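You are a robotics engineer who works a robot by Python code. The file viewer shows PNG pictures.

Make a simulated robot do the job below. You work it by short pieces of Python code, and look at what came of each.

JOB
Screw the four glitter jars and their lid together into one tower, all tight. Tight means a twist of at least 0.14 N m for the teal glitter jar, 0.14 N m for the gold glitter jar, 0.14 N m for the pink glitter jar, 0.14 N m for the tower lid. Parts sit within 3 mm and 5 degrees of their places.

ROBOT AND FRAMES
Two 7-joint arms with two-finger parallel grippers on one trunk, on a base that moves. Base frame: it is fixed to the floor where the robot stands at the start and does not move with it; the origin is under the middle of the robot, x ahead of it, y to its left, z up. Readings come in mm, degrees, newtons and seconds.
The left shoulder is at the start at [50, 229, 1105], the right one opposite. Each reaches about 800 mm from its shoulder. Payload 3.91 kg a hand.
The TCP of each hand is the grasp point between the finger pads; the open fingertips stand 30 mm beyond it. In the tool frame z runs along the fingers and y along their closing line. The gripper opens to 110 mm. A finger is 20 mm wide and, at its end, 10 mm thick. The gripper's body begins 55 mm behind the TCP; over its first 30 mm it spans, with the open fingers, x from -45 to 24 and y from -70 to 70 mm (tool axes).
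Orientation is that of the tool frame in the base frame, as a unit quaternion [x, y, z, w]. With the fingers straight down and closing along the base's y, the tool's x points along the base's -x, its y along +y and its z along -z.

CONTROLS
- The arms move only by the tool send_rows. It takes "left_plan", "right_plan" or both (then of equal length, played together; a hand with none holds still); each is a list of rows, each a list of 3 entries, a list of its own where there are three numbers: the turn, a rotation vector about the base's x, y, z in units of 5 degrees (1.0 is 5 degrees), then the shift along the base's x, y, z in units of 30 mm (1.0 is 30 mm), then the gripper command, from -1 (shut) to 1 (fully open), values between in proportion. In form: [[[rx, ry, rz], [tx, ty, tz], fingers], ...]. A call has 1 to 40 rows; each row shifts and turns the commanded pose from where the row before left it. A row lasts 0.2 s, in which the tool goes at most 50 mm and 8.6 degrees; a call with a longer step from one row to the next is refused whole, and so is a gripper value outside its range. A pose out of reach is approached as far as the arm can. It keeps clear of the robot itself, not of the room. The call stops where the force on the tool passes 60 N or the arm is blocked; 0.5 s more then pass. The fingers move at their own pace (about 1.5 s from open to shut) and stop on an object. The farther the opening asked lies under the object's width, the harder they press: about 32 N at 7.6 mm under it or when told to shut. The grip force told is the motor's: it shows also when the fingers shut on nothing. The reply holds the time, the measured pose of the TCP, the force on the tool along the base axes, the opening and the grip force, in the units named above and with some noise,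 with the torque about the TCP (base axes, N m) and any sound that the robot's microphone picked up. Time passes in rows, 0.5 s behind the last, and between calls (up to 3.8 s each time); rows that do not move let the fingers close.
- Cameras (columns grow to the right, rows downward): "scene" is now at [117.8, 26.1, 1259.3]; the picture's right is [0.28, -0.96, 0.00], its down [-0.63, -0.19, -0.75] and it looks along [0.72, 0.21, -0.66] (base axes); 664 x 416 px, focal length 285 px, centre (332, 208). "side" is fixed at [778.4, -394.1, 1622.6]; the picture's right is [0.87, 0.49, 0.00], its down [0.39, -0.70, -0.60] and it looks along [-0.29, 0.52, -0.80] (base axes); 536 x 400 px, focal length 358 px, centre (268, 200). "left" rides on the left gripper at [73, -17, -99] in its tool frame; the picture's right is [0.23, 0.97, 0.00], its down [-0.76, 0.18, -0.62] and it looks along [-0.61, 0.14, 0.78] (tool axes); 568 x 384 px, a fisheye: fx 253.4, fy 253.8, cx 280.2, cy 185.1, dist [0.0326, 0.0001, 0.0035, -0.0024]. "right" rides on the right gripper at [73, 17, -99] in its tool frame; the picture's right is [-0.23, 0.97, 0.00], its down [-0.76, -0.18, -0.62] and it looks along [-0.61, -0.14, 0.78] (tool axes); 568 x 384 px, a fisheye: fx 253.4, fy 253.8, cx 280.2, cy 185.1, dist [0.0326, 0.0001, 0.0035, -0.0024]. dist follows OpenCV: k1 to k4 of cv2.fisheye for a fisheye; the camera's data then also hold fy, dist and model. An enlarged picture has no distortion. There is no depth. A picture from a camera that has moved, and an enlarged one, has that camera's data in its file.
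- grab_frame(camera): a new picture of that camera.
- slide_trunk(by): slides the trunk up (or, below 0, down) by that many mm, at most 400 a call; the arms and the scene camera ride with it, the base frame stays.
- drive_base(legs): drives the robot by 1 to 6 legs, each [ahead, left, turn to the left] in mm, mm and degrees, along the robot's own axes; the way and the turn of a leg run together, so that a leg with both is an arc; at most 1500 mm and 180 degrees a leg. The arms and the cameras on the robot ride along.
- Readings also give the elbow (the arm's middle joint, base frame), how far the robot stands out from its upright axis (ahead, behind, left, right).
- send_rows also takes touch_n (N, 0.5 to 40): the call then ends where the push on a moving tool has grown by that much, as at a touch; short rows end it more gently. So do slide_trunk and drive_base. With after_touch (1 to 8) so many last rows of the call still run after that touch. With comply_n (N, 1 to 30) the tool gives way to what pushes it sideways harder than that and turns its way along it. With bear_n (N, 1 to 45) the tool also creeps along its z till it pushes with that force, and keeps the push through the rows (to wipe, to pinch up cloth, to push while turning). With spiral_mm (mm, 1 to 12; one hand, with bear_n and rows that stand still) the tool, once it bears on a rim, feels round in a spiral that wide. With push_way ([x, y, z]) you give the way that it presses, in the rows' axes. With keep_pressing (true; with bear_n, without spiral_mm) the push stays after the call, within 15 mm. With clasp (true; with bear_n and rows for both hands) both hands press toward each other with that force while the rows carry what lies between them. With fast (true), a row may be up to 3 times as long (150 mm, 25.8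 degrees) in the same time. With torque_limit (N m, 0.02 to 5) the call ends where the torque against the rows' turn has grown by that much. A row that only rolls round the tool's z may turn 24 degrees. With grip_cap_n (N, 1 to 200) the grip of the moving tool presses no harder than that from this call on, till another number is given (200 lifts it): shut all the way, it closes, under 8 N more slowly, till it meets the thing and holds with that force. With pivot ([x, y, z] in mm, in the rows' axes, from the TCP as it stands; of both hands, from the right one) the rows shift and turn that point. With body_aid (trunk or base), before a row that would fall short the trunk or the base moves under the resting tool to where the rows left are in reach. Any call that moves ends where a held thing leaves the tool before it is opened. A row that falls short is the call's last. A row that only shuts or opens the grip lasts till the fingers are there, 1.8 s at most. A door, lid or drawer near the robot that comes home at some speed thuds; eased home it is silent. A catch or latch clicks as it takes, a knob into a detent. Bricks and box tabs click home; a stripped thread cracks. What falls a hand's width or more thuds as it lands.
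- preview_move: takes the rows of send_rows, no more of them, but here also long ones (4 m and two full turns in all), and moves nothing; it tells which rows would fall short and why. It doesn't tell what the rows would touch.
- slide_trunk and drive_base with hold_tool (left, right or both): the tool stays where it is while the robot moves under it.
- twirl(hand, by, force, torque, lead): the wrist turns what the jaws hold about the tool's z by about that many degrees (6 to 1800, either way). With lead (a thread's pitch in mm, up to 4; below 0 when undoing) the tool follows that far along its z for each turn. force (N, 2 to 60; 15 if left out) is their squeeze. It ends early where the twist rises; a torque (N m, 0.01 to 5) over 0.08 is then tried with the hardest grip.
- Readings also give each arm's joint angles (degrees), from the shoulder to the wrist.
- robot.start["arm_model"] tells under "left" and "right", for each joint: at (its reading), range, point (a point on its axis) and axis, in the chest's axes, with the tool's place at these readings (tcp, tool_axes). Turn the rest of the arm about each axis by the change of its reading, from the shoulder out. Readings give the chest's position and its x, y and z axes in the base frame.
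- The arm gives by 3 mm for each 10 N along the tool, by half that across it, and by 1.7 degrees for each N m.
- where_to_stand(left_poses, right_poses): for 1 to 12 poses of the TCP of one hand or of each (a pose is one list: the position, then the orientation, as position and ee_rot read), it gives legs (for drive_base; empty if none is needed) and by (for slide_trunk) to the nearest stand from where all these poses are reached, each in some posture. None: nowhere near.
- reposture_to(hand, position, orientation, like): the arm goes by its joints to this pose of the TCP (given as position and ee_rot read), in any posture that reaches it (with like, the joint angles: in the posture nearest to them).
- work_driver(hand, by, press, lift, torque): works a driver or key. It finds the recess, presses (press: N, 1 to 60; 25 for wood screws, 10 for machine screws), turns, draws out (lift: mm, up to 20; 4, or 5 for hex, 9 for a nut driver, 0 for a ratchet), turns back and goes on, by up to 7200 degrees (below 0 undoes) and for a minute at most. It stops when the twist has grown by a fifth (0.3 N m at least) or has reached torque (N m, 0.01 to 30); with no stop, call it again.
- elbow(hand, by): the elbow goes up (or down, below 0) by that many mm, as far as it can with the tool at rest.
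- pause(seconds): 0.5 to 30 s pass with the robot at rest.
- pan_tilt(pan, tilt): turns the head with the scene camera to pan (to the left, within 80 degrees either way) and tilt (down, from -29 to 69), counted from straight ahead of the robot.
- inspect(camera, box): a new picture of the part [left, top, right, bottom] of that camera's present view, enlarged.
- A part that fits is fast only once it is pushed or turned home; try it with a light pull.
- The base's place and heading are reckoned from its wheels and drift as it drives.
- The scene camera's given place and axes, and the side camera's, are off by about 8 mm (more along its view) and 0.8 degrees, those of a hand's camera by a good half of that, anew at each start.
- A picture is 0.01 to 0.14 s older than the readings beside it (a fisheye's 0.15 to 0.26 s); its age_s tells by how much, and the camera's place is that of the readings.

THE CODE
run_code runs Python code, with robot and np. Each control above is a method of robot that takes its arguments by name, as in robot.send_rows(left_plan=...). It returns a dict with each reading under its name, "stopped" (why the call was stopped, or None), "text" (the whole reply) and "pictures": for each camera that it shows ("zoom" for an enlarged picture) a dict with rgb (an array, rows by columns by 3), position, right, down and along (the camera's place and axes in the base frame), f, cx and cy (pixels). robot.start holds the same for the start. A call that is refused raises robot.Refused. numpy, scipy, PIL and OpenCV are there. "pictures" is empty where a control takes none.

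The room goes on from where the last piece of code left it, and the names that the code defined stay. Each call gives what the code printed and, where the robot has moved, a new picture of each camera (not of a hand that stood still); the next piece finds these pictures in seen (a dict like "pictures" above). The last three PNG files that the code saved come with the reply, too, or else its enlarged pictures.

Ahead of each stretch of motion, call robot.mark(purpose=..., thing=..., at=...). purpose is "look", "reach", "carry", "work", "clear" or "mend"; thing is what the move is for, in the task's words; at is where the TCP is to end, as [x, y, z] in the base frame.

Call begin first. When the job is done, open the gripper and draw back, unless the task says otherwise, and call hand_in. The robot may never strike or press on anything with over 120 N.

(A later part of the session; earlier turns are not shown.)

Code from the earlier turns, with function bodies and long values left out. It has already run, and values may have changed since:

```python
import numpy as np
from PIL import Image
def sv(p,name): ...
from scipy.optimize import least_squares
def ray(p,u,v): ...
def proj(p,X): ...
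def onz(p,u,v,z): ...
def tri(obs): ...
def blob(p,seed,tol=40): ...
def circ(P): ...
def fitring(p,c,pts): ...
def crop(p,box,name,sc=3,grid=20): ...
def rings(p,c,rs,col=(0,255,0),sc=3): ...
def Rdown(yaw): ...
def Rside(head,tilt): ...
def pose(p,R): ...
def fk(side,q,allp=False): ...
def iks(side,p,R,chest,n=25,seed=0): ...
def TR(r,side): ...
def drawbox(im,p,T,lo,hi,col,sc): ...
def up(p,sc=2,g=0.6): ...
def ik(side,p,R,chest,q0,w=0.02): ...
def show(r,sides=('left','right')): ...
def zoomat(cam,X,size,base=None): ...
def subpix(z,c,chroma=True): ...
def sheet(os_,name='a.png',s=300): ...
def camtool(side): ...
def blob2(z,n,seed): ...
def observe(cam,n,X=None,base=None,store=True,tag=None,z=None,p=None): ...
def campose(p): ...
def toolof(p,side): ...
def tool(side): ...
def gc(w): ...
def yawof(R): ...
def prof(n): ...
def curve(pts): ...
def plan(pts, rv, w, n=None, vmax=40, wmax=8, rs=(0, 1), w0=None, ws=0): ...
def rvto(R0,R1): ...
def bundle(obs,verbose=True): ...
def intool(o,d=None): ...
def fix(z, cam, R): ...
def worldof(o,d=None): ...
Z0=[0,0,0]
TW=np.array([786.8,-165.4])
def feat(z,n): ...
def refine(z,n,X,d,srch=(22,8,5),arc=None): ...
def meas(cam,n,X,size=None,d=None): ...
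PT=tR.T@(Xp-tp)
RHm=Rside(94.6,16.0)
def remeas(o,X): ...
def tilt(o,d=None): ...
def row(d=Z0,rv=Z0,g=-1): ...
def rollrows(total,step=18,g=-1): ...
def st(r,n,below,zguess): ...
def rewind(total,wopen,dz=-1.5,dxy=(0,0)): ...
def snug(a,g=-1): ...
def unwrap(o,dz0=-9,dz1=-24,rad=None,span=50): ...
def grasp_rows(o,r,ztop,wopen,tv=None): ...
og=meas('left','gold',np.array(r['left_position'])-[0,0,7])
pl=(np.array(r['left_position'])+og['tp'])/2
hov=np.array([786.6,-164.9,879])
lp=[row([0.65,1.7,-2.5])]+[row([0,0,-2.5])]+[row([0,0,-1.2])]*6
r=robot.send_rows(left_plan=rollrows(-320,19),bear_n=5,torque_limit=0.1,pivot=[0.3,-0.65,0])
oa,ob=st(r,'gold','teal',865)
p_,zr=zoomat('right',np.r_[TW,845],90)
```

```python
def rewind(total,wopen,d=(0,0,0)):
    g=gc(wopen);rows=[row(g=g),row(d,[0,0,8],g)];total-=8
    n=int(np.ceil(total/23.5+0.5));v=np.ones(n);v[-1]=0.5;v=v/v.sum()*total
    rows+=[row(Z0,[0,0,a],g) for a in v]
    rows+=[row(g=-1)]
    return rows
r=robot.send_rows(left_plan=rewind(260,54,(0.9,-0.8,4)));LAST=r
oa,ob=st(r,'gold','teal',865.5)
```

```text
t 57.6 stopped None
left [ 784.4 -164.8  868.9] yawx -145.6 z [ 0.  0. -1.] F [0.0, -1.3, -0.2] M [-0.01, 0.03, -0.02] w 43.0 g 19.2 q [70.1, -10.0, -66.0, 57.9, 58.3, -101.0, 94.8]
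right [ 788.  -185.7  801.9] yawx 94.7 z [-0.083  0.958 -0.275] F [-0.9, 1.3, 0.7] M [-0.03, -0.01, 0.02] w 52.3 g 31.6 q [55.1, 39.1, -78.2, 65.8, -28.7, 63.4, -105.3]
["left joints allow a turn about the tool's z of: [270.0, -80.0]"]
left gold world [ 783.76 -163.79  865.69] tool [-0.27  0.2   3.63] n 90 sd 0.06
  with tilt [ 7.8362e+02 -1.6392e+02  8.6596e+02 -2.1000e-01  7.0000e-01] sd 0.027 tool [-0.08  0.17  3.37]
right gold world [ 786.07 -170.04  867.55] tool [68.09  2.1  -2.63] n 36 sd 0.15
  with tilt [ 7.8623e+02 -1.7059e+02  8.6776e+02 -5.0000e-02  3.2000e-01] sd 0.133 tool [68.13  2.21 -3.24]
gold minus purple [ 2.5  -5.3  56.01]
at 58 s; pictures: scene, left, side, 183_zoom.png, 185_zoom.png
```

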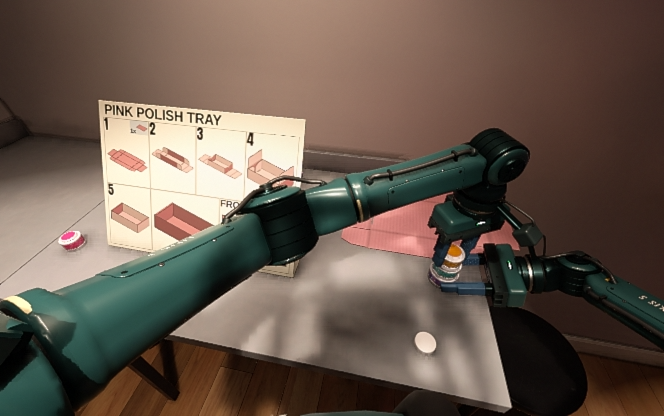

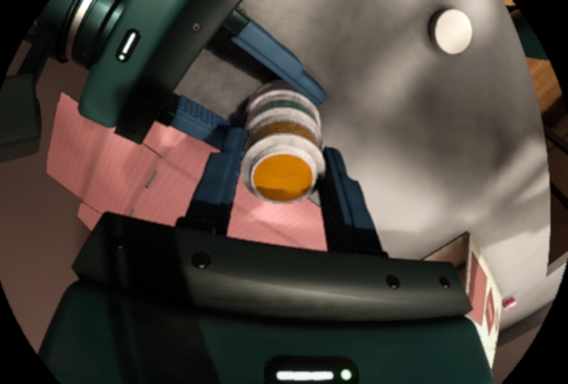

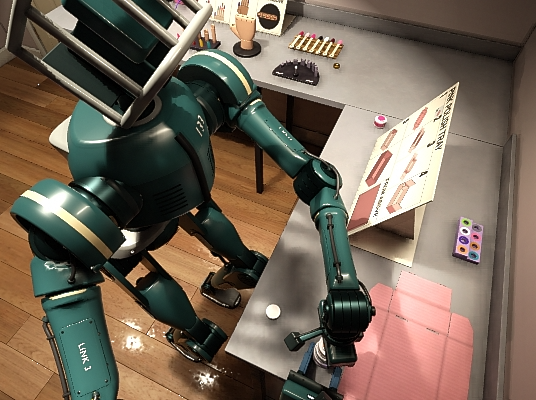

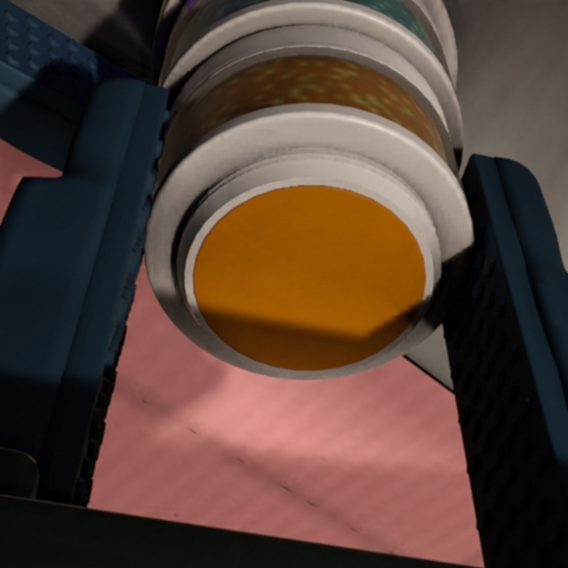

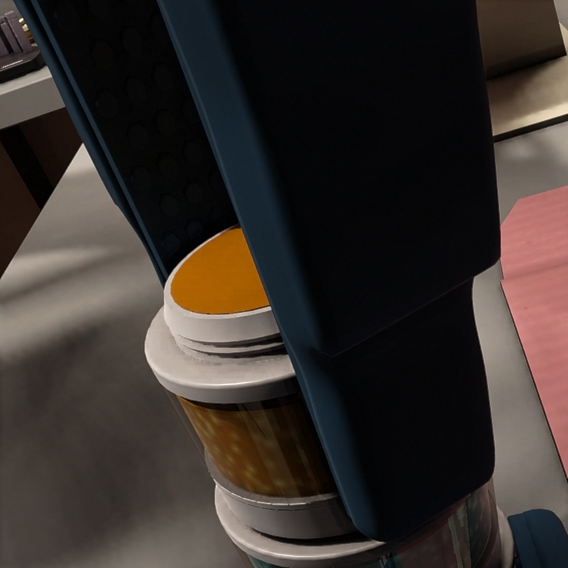

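```python
r=robot.send_rows(left_plan=rollrows(-255,14),bear_n=4,torque_limit=0.1);LAST=r
oa,ob=st(r,'gold','teal',864)
```

```text
t 61.5 stopped stopped in row 18 (left hand): the torque grew by the amount asked; the commanded pose is now the measured one
left [ 786.8 -164.5  866.6] yawx 10.1 z [ 0.003 -0.008 -1.   ] F [0.2, 0.0, 0.4] M [-0.04, -0.03, -0.16] w 42.9 g 19.0 q [76.6, -7.5, -77.9, 58.1, 71.5, -93.9, -106.6]
right [ 788.3 -185.7  801.6] yawx 93.9 z [-0.083  0.959 -0.271] F [0.1, 0.4, -0.1] M [0.03, 0.05, 0.16] w 52.3 g 31.6 q [55.0, 38.9, -78.1, 65.4, -28.5, 63.8, -105.4]
["left joints allow a turn about the tool's z of: [60.0, -290.0]", 'stopped in row 18 (left hand): the torque grew by the amount asked; the commanded pose is now the measured one']
left gold world [ 785.89 -166.63  864.86] tool [ 0.5  -0.11  2.76] n 90 sd 0.03
  with tilt [ 7.8588e+02 -1.6665e+02  8.6483e+02  1.4000e-01 -2.2000e-01] sd 0.026 tool [ 0.49 -0.1   2.79]
right gold world [ 785.18 -165.78  863.35] tool [ 6.63e+01 -2.00e-02  2.43e+00] n 37 sd 0.11
  with tilt [ 7.8518e+02 -1.6581e+02  8.6335e+02 -9.0000e-02  3.0000e-02] sd 0.101 tool [ 6.628e+01 -2.000e-02  2.400e+00]
gold minus purple [ 4.000e-02 -1.110e+00  5.289e+01]
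at 62 s; pictures: scene, left, side, 189_zoom.png, 191_zoom.png
```

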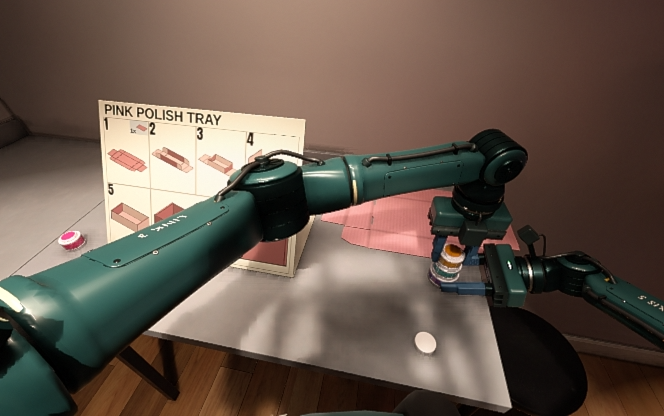

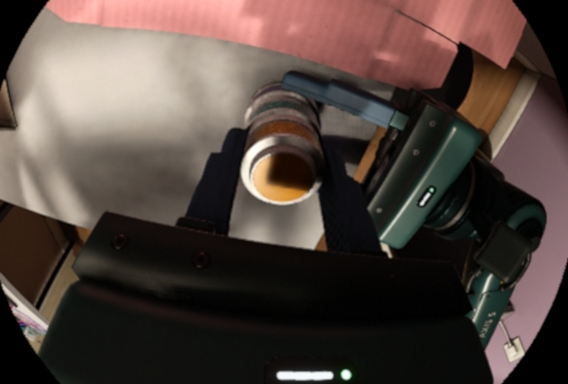

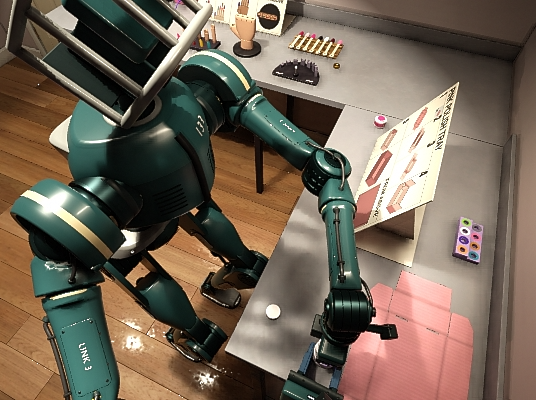

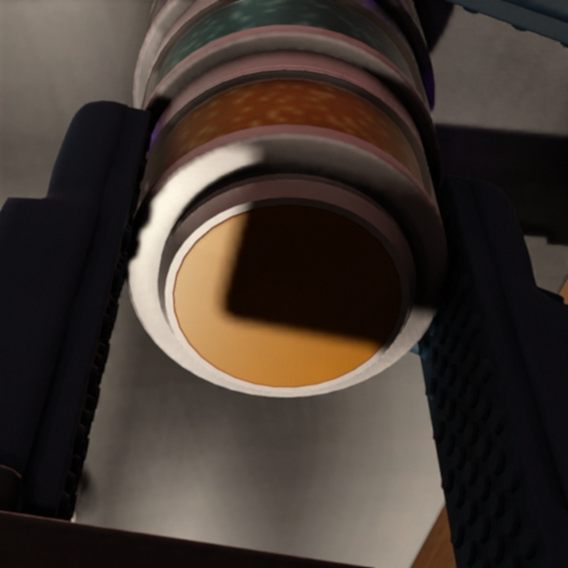

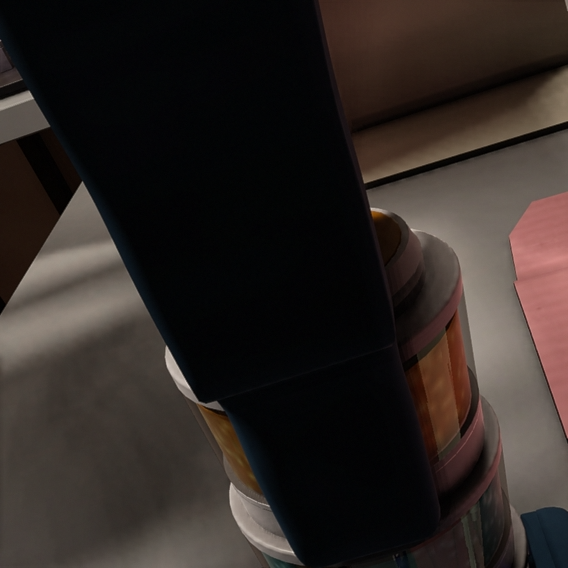

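```python
r=snug(9);LAST=r
```

```text
yaw 1.7 q7 -115.1 Mz left 0.22 right about the axis -0.204 F [0.3, -0.1, -0.1] None []
at 62 s; pictures: scene, left, side
```

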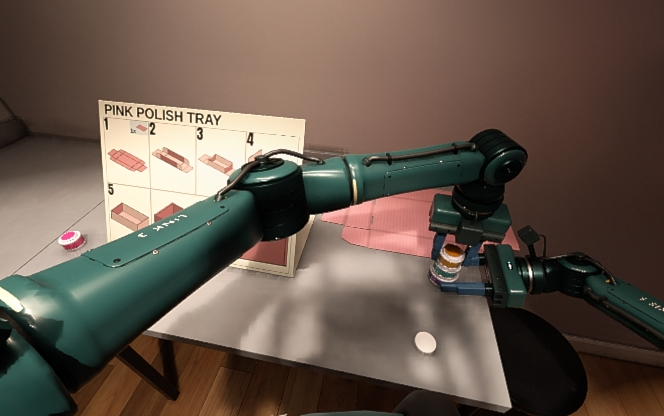

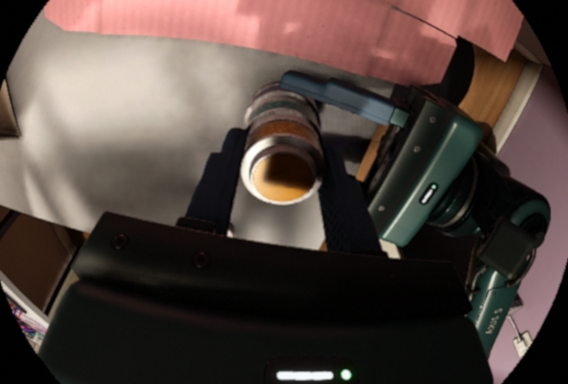

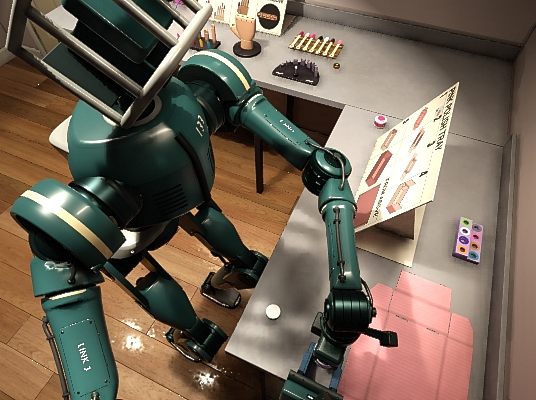

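```python
pl=np.array(r['left_position']);G=np.array([637.5,607.5,811.])
hov=np.r_[G[:2],858]
lp=[row(g=gc(58))]+plan([pl,pl+[-3,4,44],(700,-20,918),(618,200,908),(605,450,895),hov+[-4,-14,14],hov],[0,0,178.3],58,rs=(0.03,0.97),vmax=44,wmax=8.5)+[row(g=gc(58))]
print(len(lp),robot.preview_move(left_plan=lp)['text'])
robot.mark(purpose='reach',thing='pink glitter jar',at=hov.round().tolist())
r=robot.send_rows(left_plan=lp);show(r);LAST=r
og=meas('left','pink',G);tilt(og)
oa=meas('right','gold',np.r_[TW,863]);tilt(oa);print('gold minus purple',(RHm@(oa['tool']-PT)).round(2));GT=oa['tool']
p_,zr=zoomat('right',np.r_[TW,830],100);Image.fromarray(up(zr,2,0.7)).save('b.png');sheet([og,oa],s=400)
```

```text
27 every row is in reach
t 68.2 stopped None
left [636.  608.2 856.7] yawx 179.5 z [-0.002  0.008 -1.   ] F [0.2, 0.9, -0.1] M [0.01, 0.0, -0.02] w 57.8 g 0.0 q [58.2, 85.3, -66.2, 61.2, 91.3, -81.7, -25.3]
right [ 788.1 -185.7  801.5] yawx 93.8 z [-0.079  0.959 -0.271] F [0.0, -0.5, 0.3] M [-0.04, -0.01, 0.02] w 52.3 g 32.4 q [55.0, 39.2, -78.0, 66.0, -28.4, 63.3, -105.2]
left pink world [637.38 606.95 812.67] tool [-1.45 -2.34 46.3 ] n 90 sd 0.02
  with tilt [ 6.3742e+02  6.0695e+02  8.1260e+02 -8.0000e-02 -1.2000e-01] sd 0.018 tool [-1.48 -2.33 46.37]
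right gold world [ 785.82 -165.04  863.7 ] tool [66.26 -0.12  3.86] n 90 sd 0.02
  with tilt [ 7.8582e+02 -1.6501e+02  8.6369e+02  3.0000e-02 -0.0000e+00] sd 0.023 tool [66.26 -0.12  3.88]
gold minus purple [-0.17  0.24 52.46]
at 68 s; pictures: scene, left, side, b.png, a.png
```

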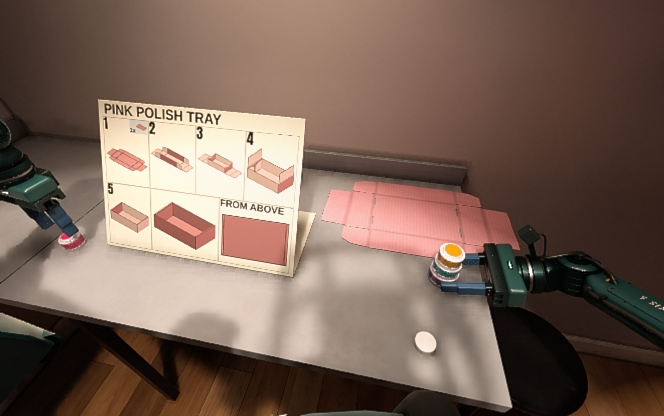

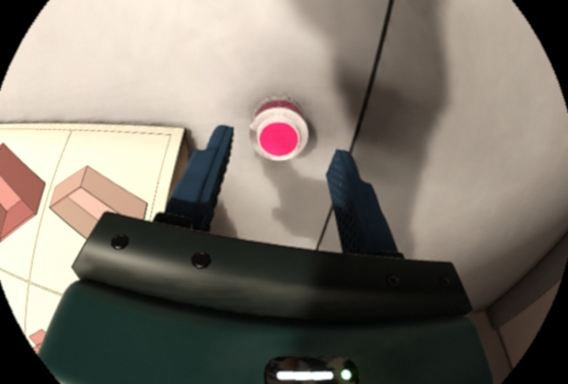

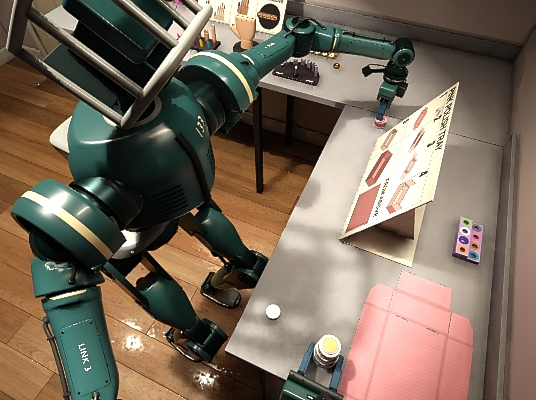

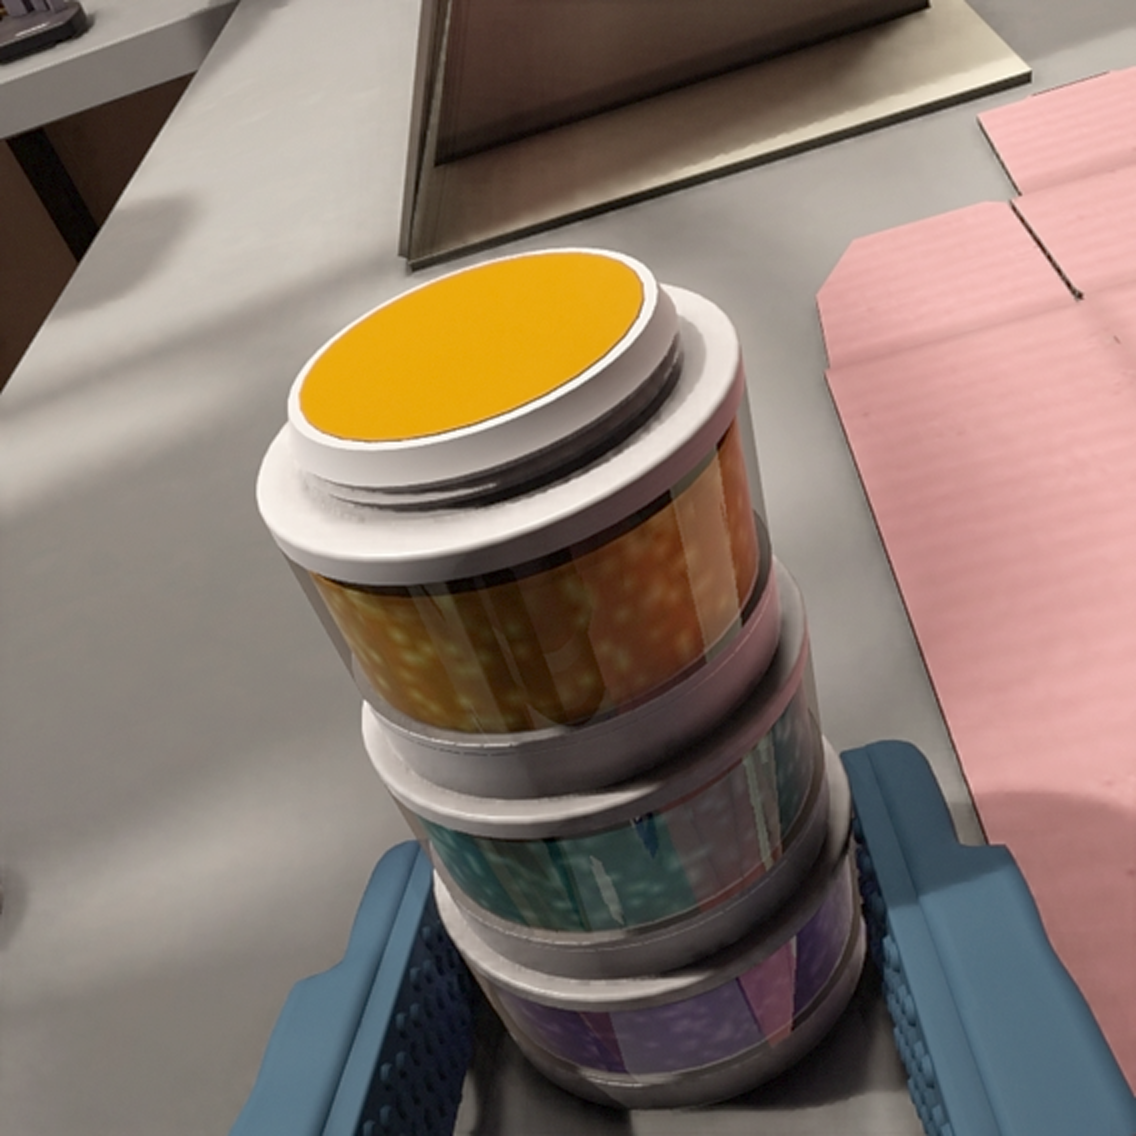

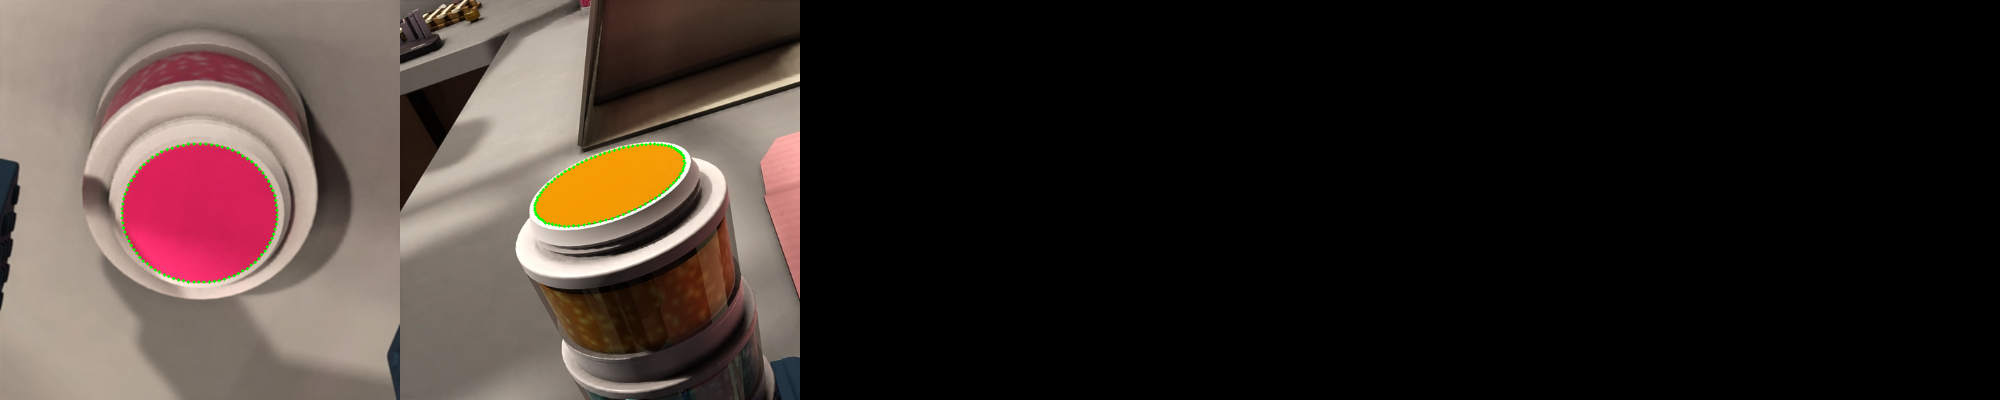

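```python
lp,d=grasp_rows(og,r,7,55)
for q in lp: q[0]=[a*0.6 for a in q[0]]
robot.mark(purpose='reach',thing='pink glitter jar',at=(np.array(r['left_position'])+d).round().tolist())
r=robot.send_rows(left_plan=lp,grip_cap_n=18);show(r);LAST=r
og=meas('left','pink',np.array(r['left_position'])-[0,0,6]);tilt(og);print(og['tp'],og['tR'][:,2])
```

```text
shift [  1.34  -2.   -39.32] level by [-0.43 -0.11 -0.  ]
t 70.6 stopped None
left [637.7 606.5 818.3] yawx 179.8 z [ 0.002  0.002 -1.   ] F [0.2, 0.0, 0.3] M [0.07, 0.0, 0.02] w 37.9 g 15.5 q [55.5, 83.0, -70.6, 58.6, 94.5, -75.2, -26.3]
right [ 788.2 -185.7  801.5] yawx 93.8 z [-0.079  0.959 -0.271] F [-0.1, 0.8, 0.2] M [0.01, -0.02, -0.01] w 52.3 g 31.3 q [54.6, 38.8, -78.0, 65.2, -28.4, 63.5, -105.7]
left pink world [638.1  606.86 812.07] tool [ 0.26 -0.12  6.45] n 90 sd 0.02
  with tilt [ 6.3815e+02  6.0688e+02  8.1198e+02 -1.9000e-01  2.4000e-01] sd 0.018 tool [ 0.2  -0.1   6.54]
[638.35339146 606.98685356 818.51884854] [ 5.74990884e-04 -1.29241811e-03 -9.99999000e-01]
at 71 s; pictures: scene, left, side, 206_zoom.png
```

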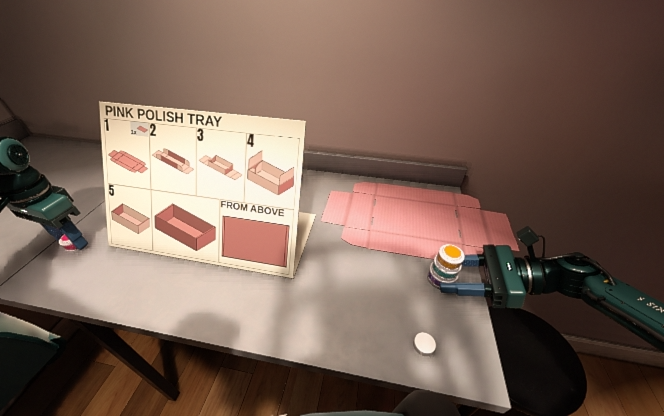

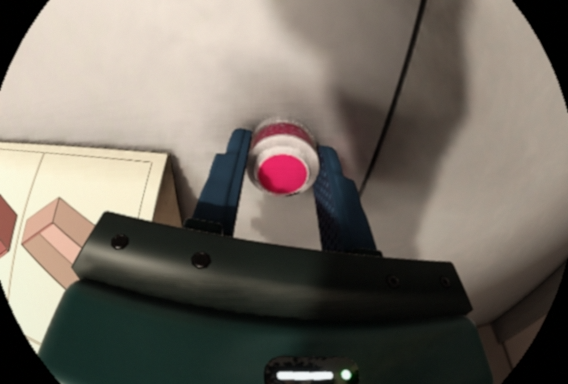

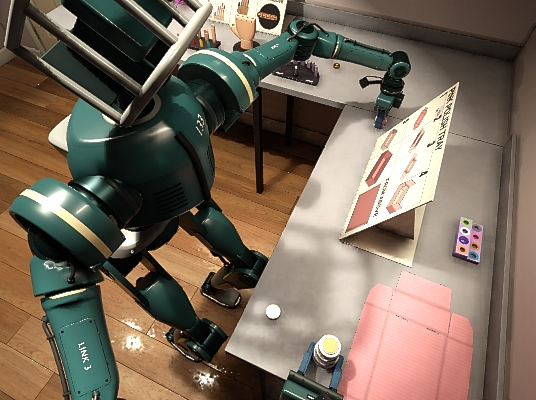

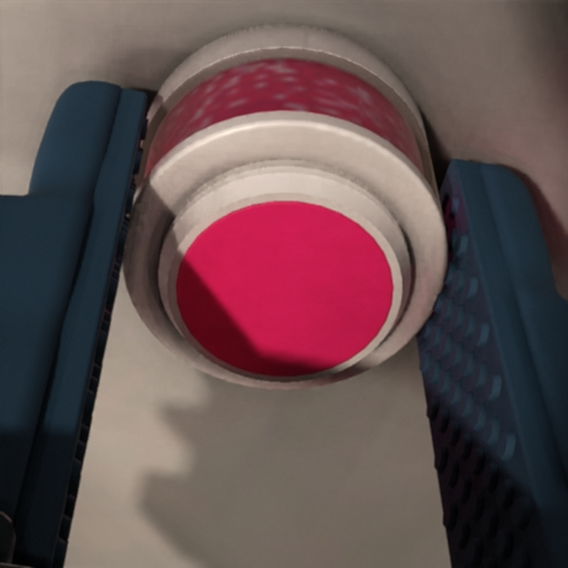

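```python
pl=(np.array(r['left_position'])+og['tp'])/2
hov=np.array([786.3,-164.8,911])
lp=plan([pl,pl+[-8,-8,42],(605,450,900),(620,190,920),(700,-20,932),hov+[-16,26,14],hov],[0,0,95],-1,rs=(0.1,0.95),vmax=44)+[row()]
print(len(lp),robot.preview_move(left_plan=lp)['text'])
robot.mark(purpose='carry',thing='pink glitter jar',at=hov.round().tolist())
r=robot.send_rows(left_plan=lp);LAST=r;show(r)
ob=meas('left','pink',np.array(r['left_position'])-[0,0,6.5]);tilt(ob)
p_,zr=zoomat('right',np.r_[TW,870],100);zrf=fix(zr,'right',campose(p_)[1]);tp,tR=toolof(p_,'right');GW=tp+tR@GT;print(GW)
im=rings(dict(zrf,rgb=255*(zr['rgb']/255.)**0.6),GW,[(0,32),(-6,44),(-31,44),(9,39),(34,39)],sc=2);Image.fromarray(im).save('b.png')
p2,zl=zoomat('left',np.r_[TW,875],80);Image.fromarray(up(zl,2,0.55)).save('a.png')
```

```text
24 every row is in reach
t 75.9 stopped None
left [ 787.4 -166.6  909.8] yawx -85.5 z [-0.001  0.001 -1.   ] F [0.0, -0.4, -0.5] M [0.0, 0.02, -0.03] w 38.0 g 15.8 q [82.8, -8.2, -79.0, 57.1, 77.5, -96.2, 158.2]
right [ 788.1 -185.7  801.5] yawx 93.5 z [-0.081  0.959 -0.27 ] F [0.1, -1.3, 0.1] M [0.02, 0.0, 0.0] w 52.3 g 32.0 q [54.8, 39.0, -78.0, 65.6, -28.4, 63.4, -105.4]
left pink world [ 787.38 -166.55  904.65] tool [ 0.29 -0.15  6.41] n 90 sd 0.02
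  with tilt [ 7.8736e+02 -1.6652e+02  9.0461e+02 -1.8000e-01 -1.2000e-01] sd 0.02 tool [ 0.26 -0.14  6.45]
[ 785.79385161 -165.14212448  863.70651566]
at 76 s; pictures: scene, left, side, b.png, a.png
```

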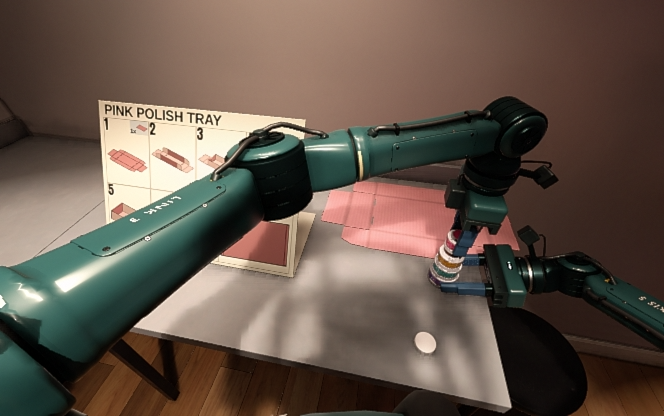

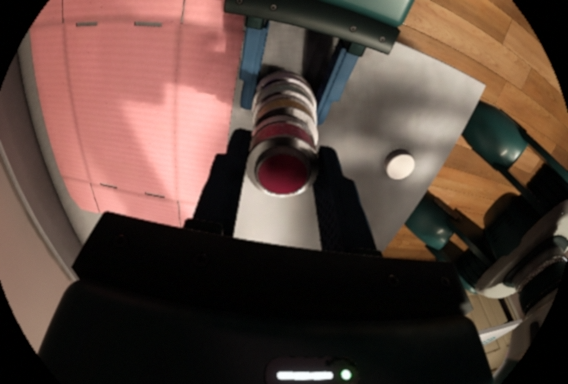

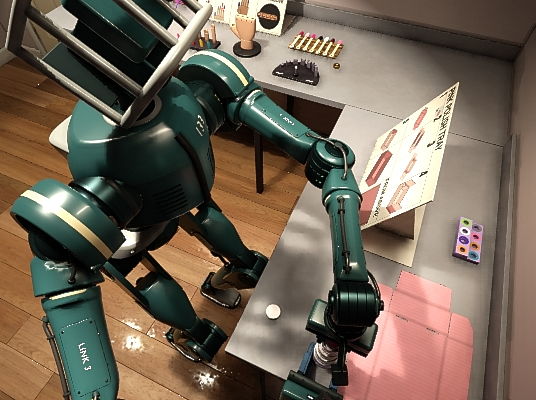

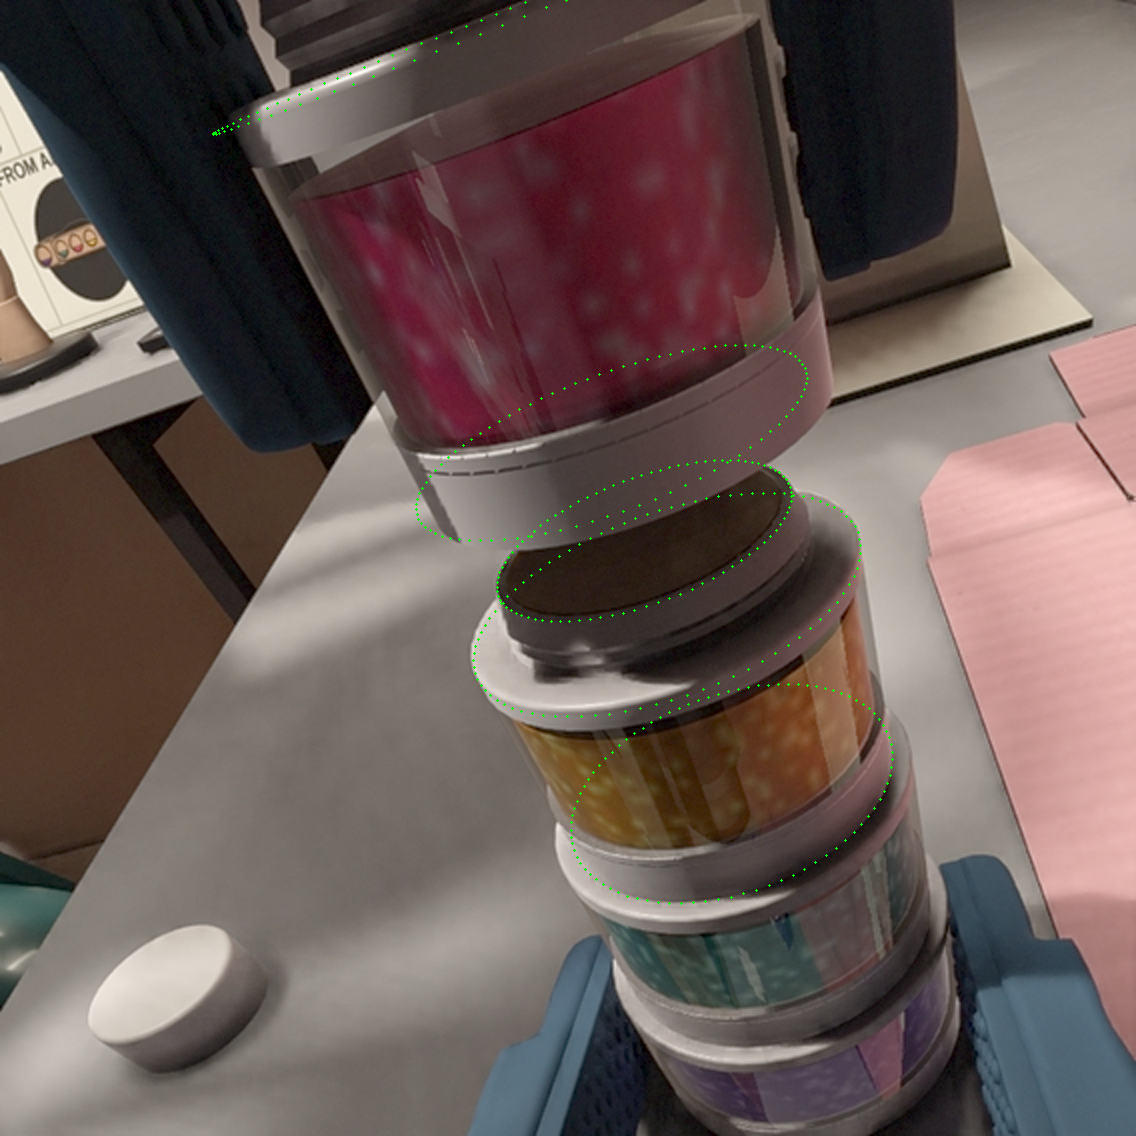

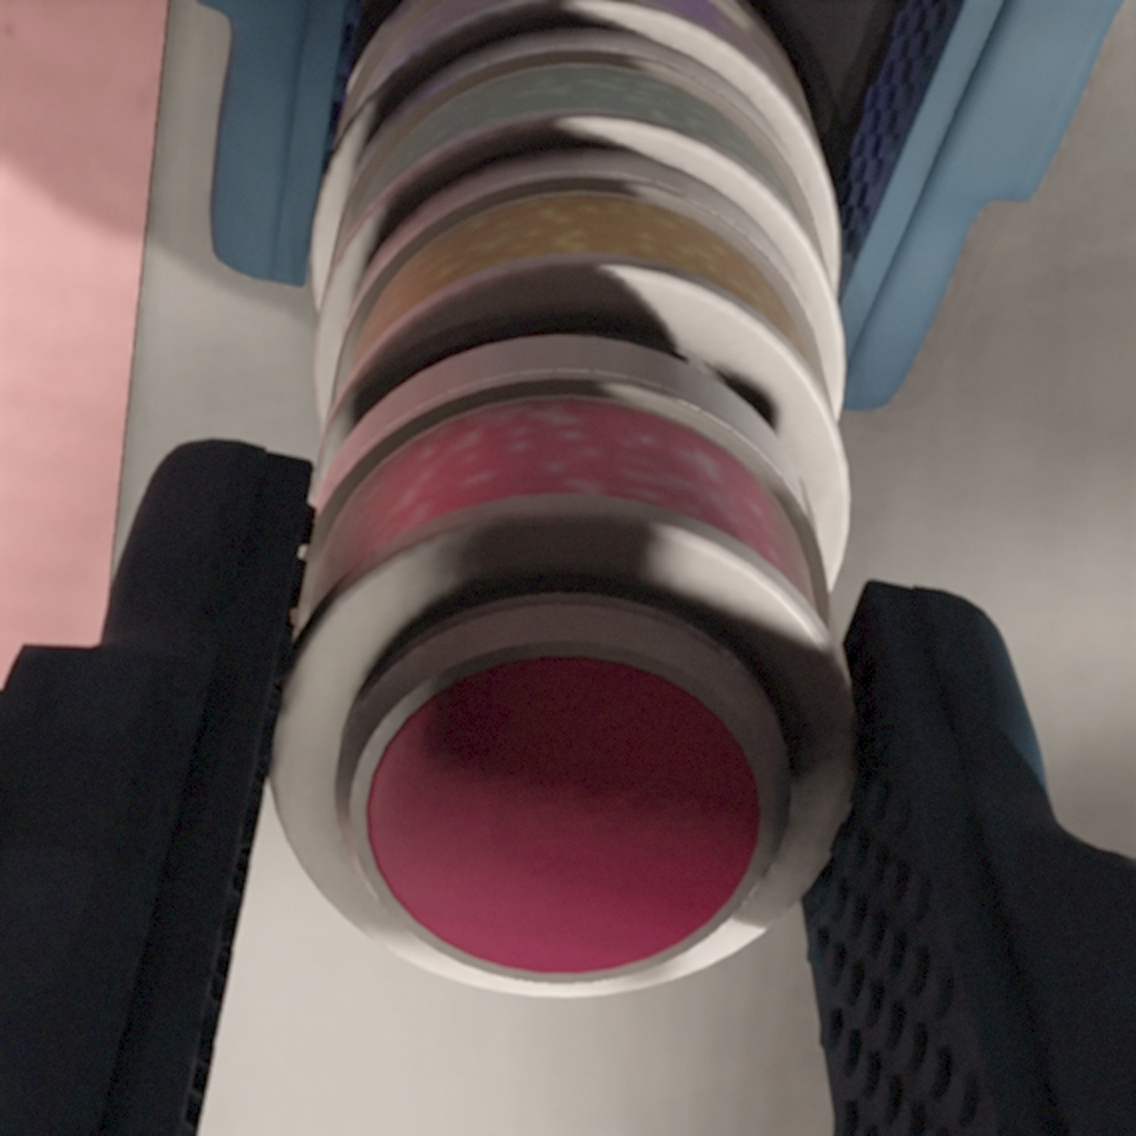

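```python
def fitcyl(z,X0,D,ring,sil,sc=2):
    ring=np.array(ring,float)/sc-.25;sil=np.array(sil,float)/sc-.25
    wr=ray(z,ring[:,0],ring[:,1]);ws=ray(z,sil[:,0],sil[:,1]);C0=z['position']
    def f(X):
        t=np.linspace(0,2*np.pi,720);E=proj(z,X+np.c_[np.cos(t),np.sin(t),0*t]*D/2)
        k=np.linalg.norm(X-C0)/z['f']
        a=np.array([np.linalg.norm(E-p,axis=1).min() for p in ring])*k
        h=ws[:,:2]/np.linalg.norm(ws[:,:2],axis=1)[:,None];v=X[:2]-C0[:2]
        b=np.abs(h[:,0]*v[1]-h[:,1]*v[0])-D/2
        return np.r_[a,b]
    s=least_squares(f,X0,diff_step=1e-4);print('centre',s.x.round(2),'res',s.fun.round(2));return s.x
Xb=fitcyl(zrf,GW+[2,-1,8],39,[(462,543),(520,549),(600,536),(680,510),(760,467),(810,428)],[(394,430),(252,166),(440,520),(822,285),(830,360)])
print('pink base minus gold top',(Xb-GW).round(2))
print('by left camera',(ob['X']-GW).round(2))
```

```text
centre [ 788.14 -166.22  871.95] res [ 0.11  0.02  0.01  0.11  0.16  0.12 -0.11  0.27 -0.08  0.28 -0.01]
pink base minus gold top [ 2.35 -1.08  8.24]
by left camera [ 1.58 -1.41 40.94]
at 76 s; pictures: none, as the robot has not moved
```

```python
robot.mark(purpose='carry',thing='pink glitter jar',at=[785,-165,900])
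lp=[row([-1.3,0.7,-2.5]),row([-0.9,0.5,-2.5]),row([0,0,-2])]+[row([0,0,-1.2])]*6
r=robot.send_rows(left_plan=lp,touch_n=4);LAST=r;show(r)
ob=meas('left','pink',np.array(r['left_position'])-[0,0,6.5]);tilt(ob)
def sideview(rs,zc=870,size=100,name='b.png'):
    global zrf,GW
    p_,zr=zoomat('right',np.r_[TW,zc],size);zrf=fix(zr,'right',campose(p_)[1]);tp,tR=toolof(p_,'right');GW=tp+tR@GT
    Image.fromarray(rings(dict(zrf,rgb=255*(zr['rgb']/255.)**0.6),GW,rs,sc=2)).save(name)
sideview([(-6,44),(-1.4,39),(23.6,39)])
```

```text
t 78.2 stopped stopped in row 9 (left hand): the force on the tool changed by as much as was asked; the commanded pose now lies on the row's line, as far along as the tool got
left [ 784.7 -163.2  901.4] yawx -85.5 z [-0.     0.003 -1.   ] F [-0.1, 0.3, 0.3] M [0.05, 0.0, -0.02] w 37.9 g 16.0 q [81.6, -7.3, -79.5, 59.0, 76.6, -95.6, 159.2]
right [ 786.1 -186.5  802. ] yawx 94.2 z [-0.079  0.96  -0.269] F [-0.6, -0.2, -0.3] M [0.03, -0.07, 0.04] w 52.3 g 32.0 q [54.7, 39.2, -78.0, 65.9, -28.4, 63.3, -105.5]
left pink world [ 783.12 -164.42  894.87] tool [-0.03 -0.01  6.81] n 90 sd 0.05
  with tilt [ 7.8319e+02 -1.6467e+02  8.9524e+02 -7.1000e-01  3.4000e-01] sd 0.021 tool [ 0.23 -0.06  6.44]
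at 78 s; pictures: scene, left, side, b.png
```

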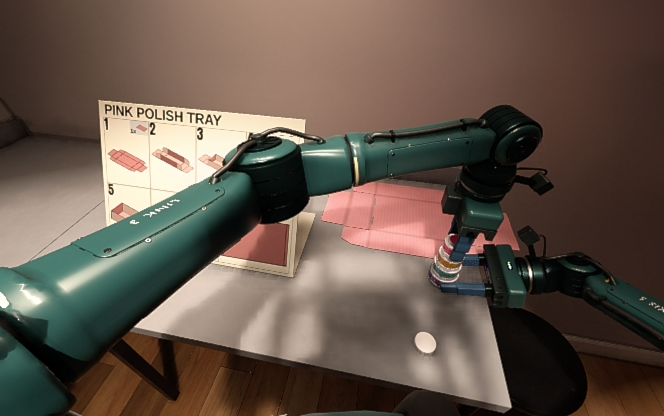

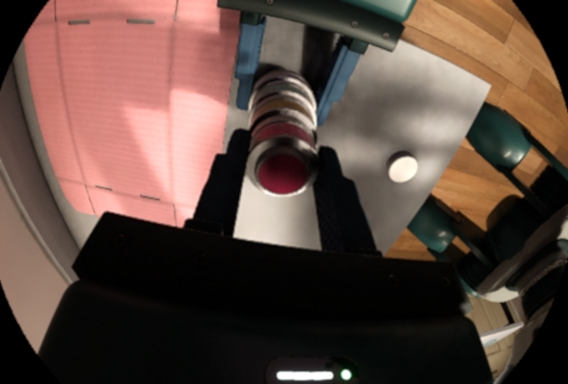

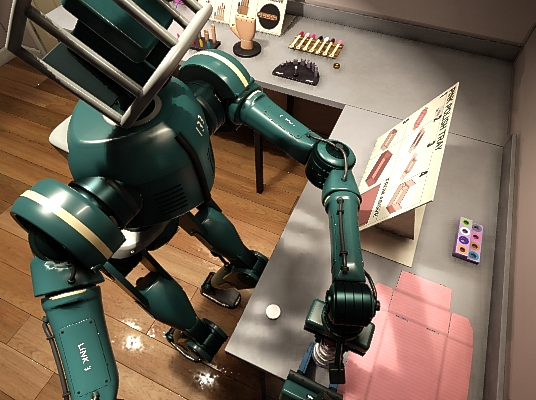

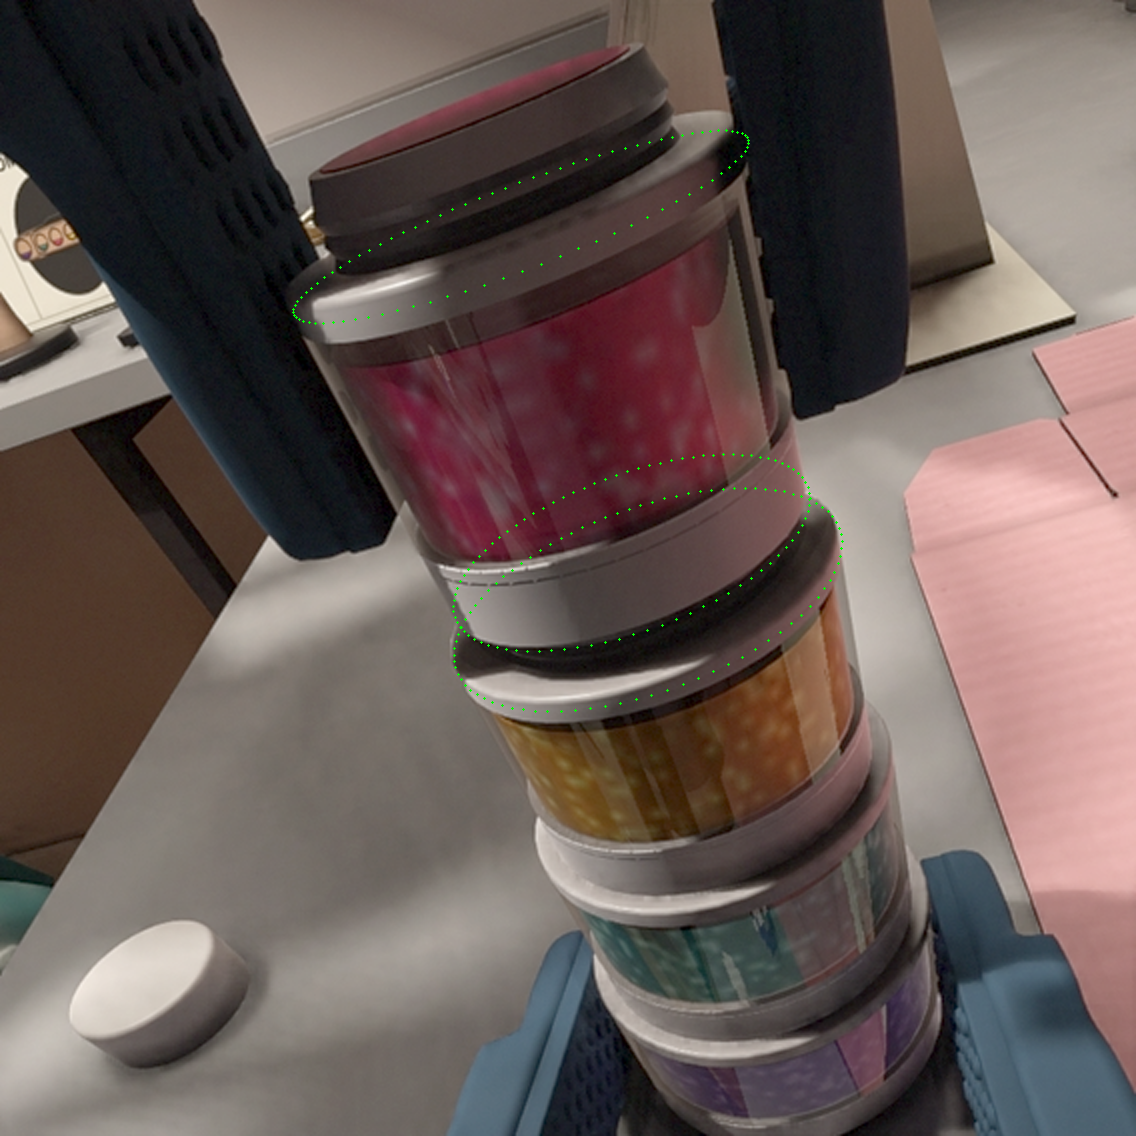

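```python
robot.mark(purpose='work',thing='pink glitter jar',at=[785,-164,898])
r=robot.send_rows(left_plan=rollrows(-320,19),bear_n=5,torque_limit=0.1,pivot=[0.1,-0.25,0]);LAST=r;show(r)
ob=meas('left','pink',np.array(r['left_position'])-[0,0,6.5]);tilt(ob)
sideview([(-6,44),(-3.3,39),(22.6,39)])
```

```text
t 82.2 stopped None
left [ 783.7 -165.2  898.6] yawx -45.4 z [ 0.004 -0.006 -1.   ] F [2.2, 1.7, 3.7] M [0.05, -0.02, 0.03] w 37.9 g 15.8 q [83.5, -6.8, -83.2, 59.2, 80.5, -92.9, -160.3]
right [ 785.7 -186.8  801.9] yawx 94.4 z [-0.078  0.96  -0.268] F [-1.6, -1.5, 0.1] M [0.06, -0.11, 0.02] w 52.3 g 32.0 q [54.6, 39.2, -77.9, 65.9, -28.4, 63.3, -105.6]
left pink world [ 782.85 -166.23  892.2 ] tool [ 0.29 -0.11  6.52] n 90 sd 0.04
  with tilt [ 7.8299e+02 -1.6633e+02  8.9244e+02 -4.1000e-01 -1.0000e-02] sd 0.032 tool [ 0.45 -0.14  6.28]
at 82 s; pictures: scene, left, side, b.png
```

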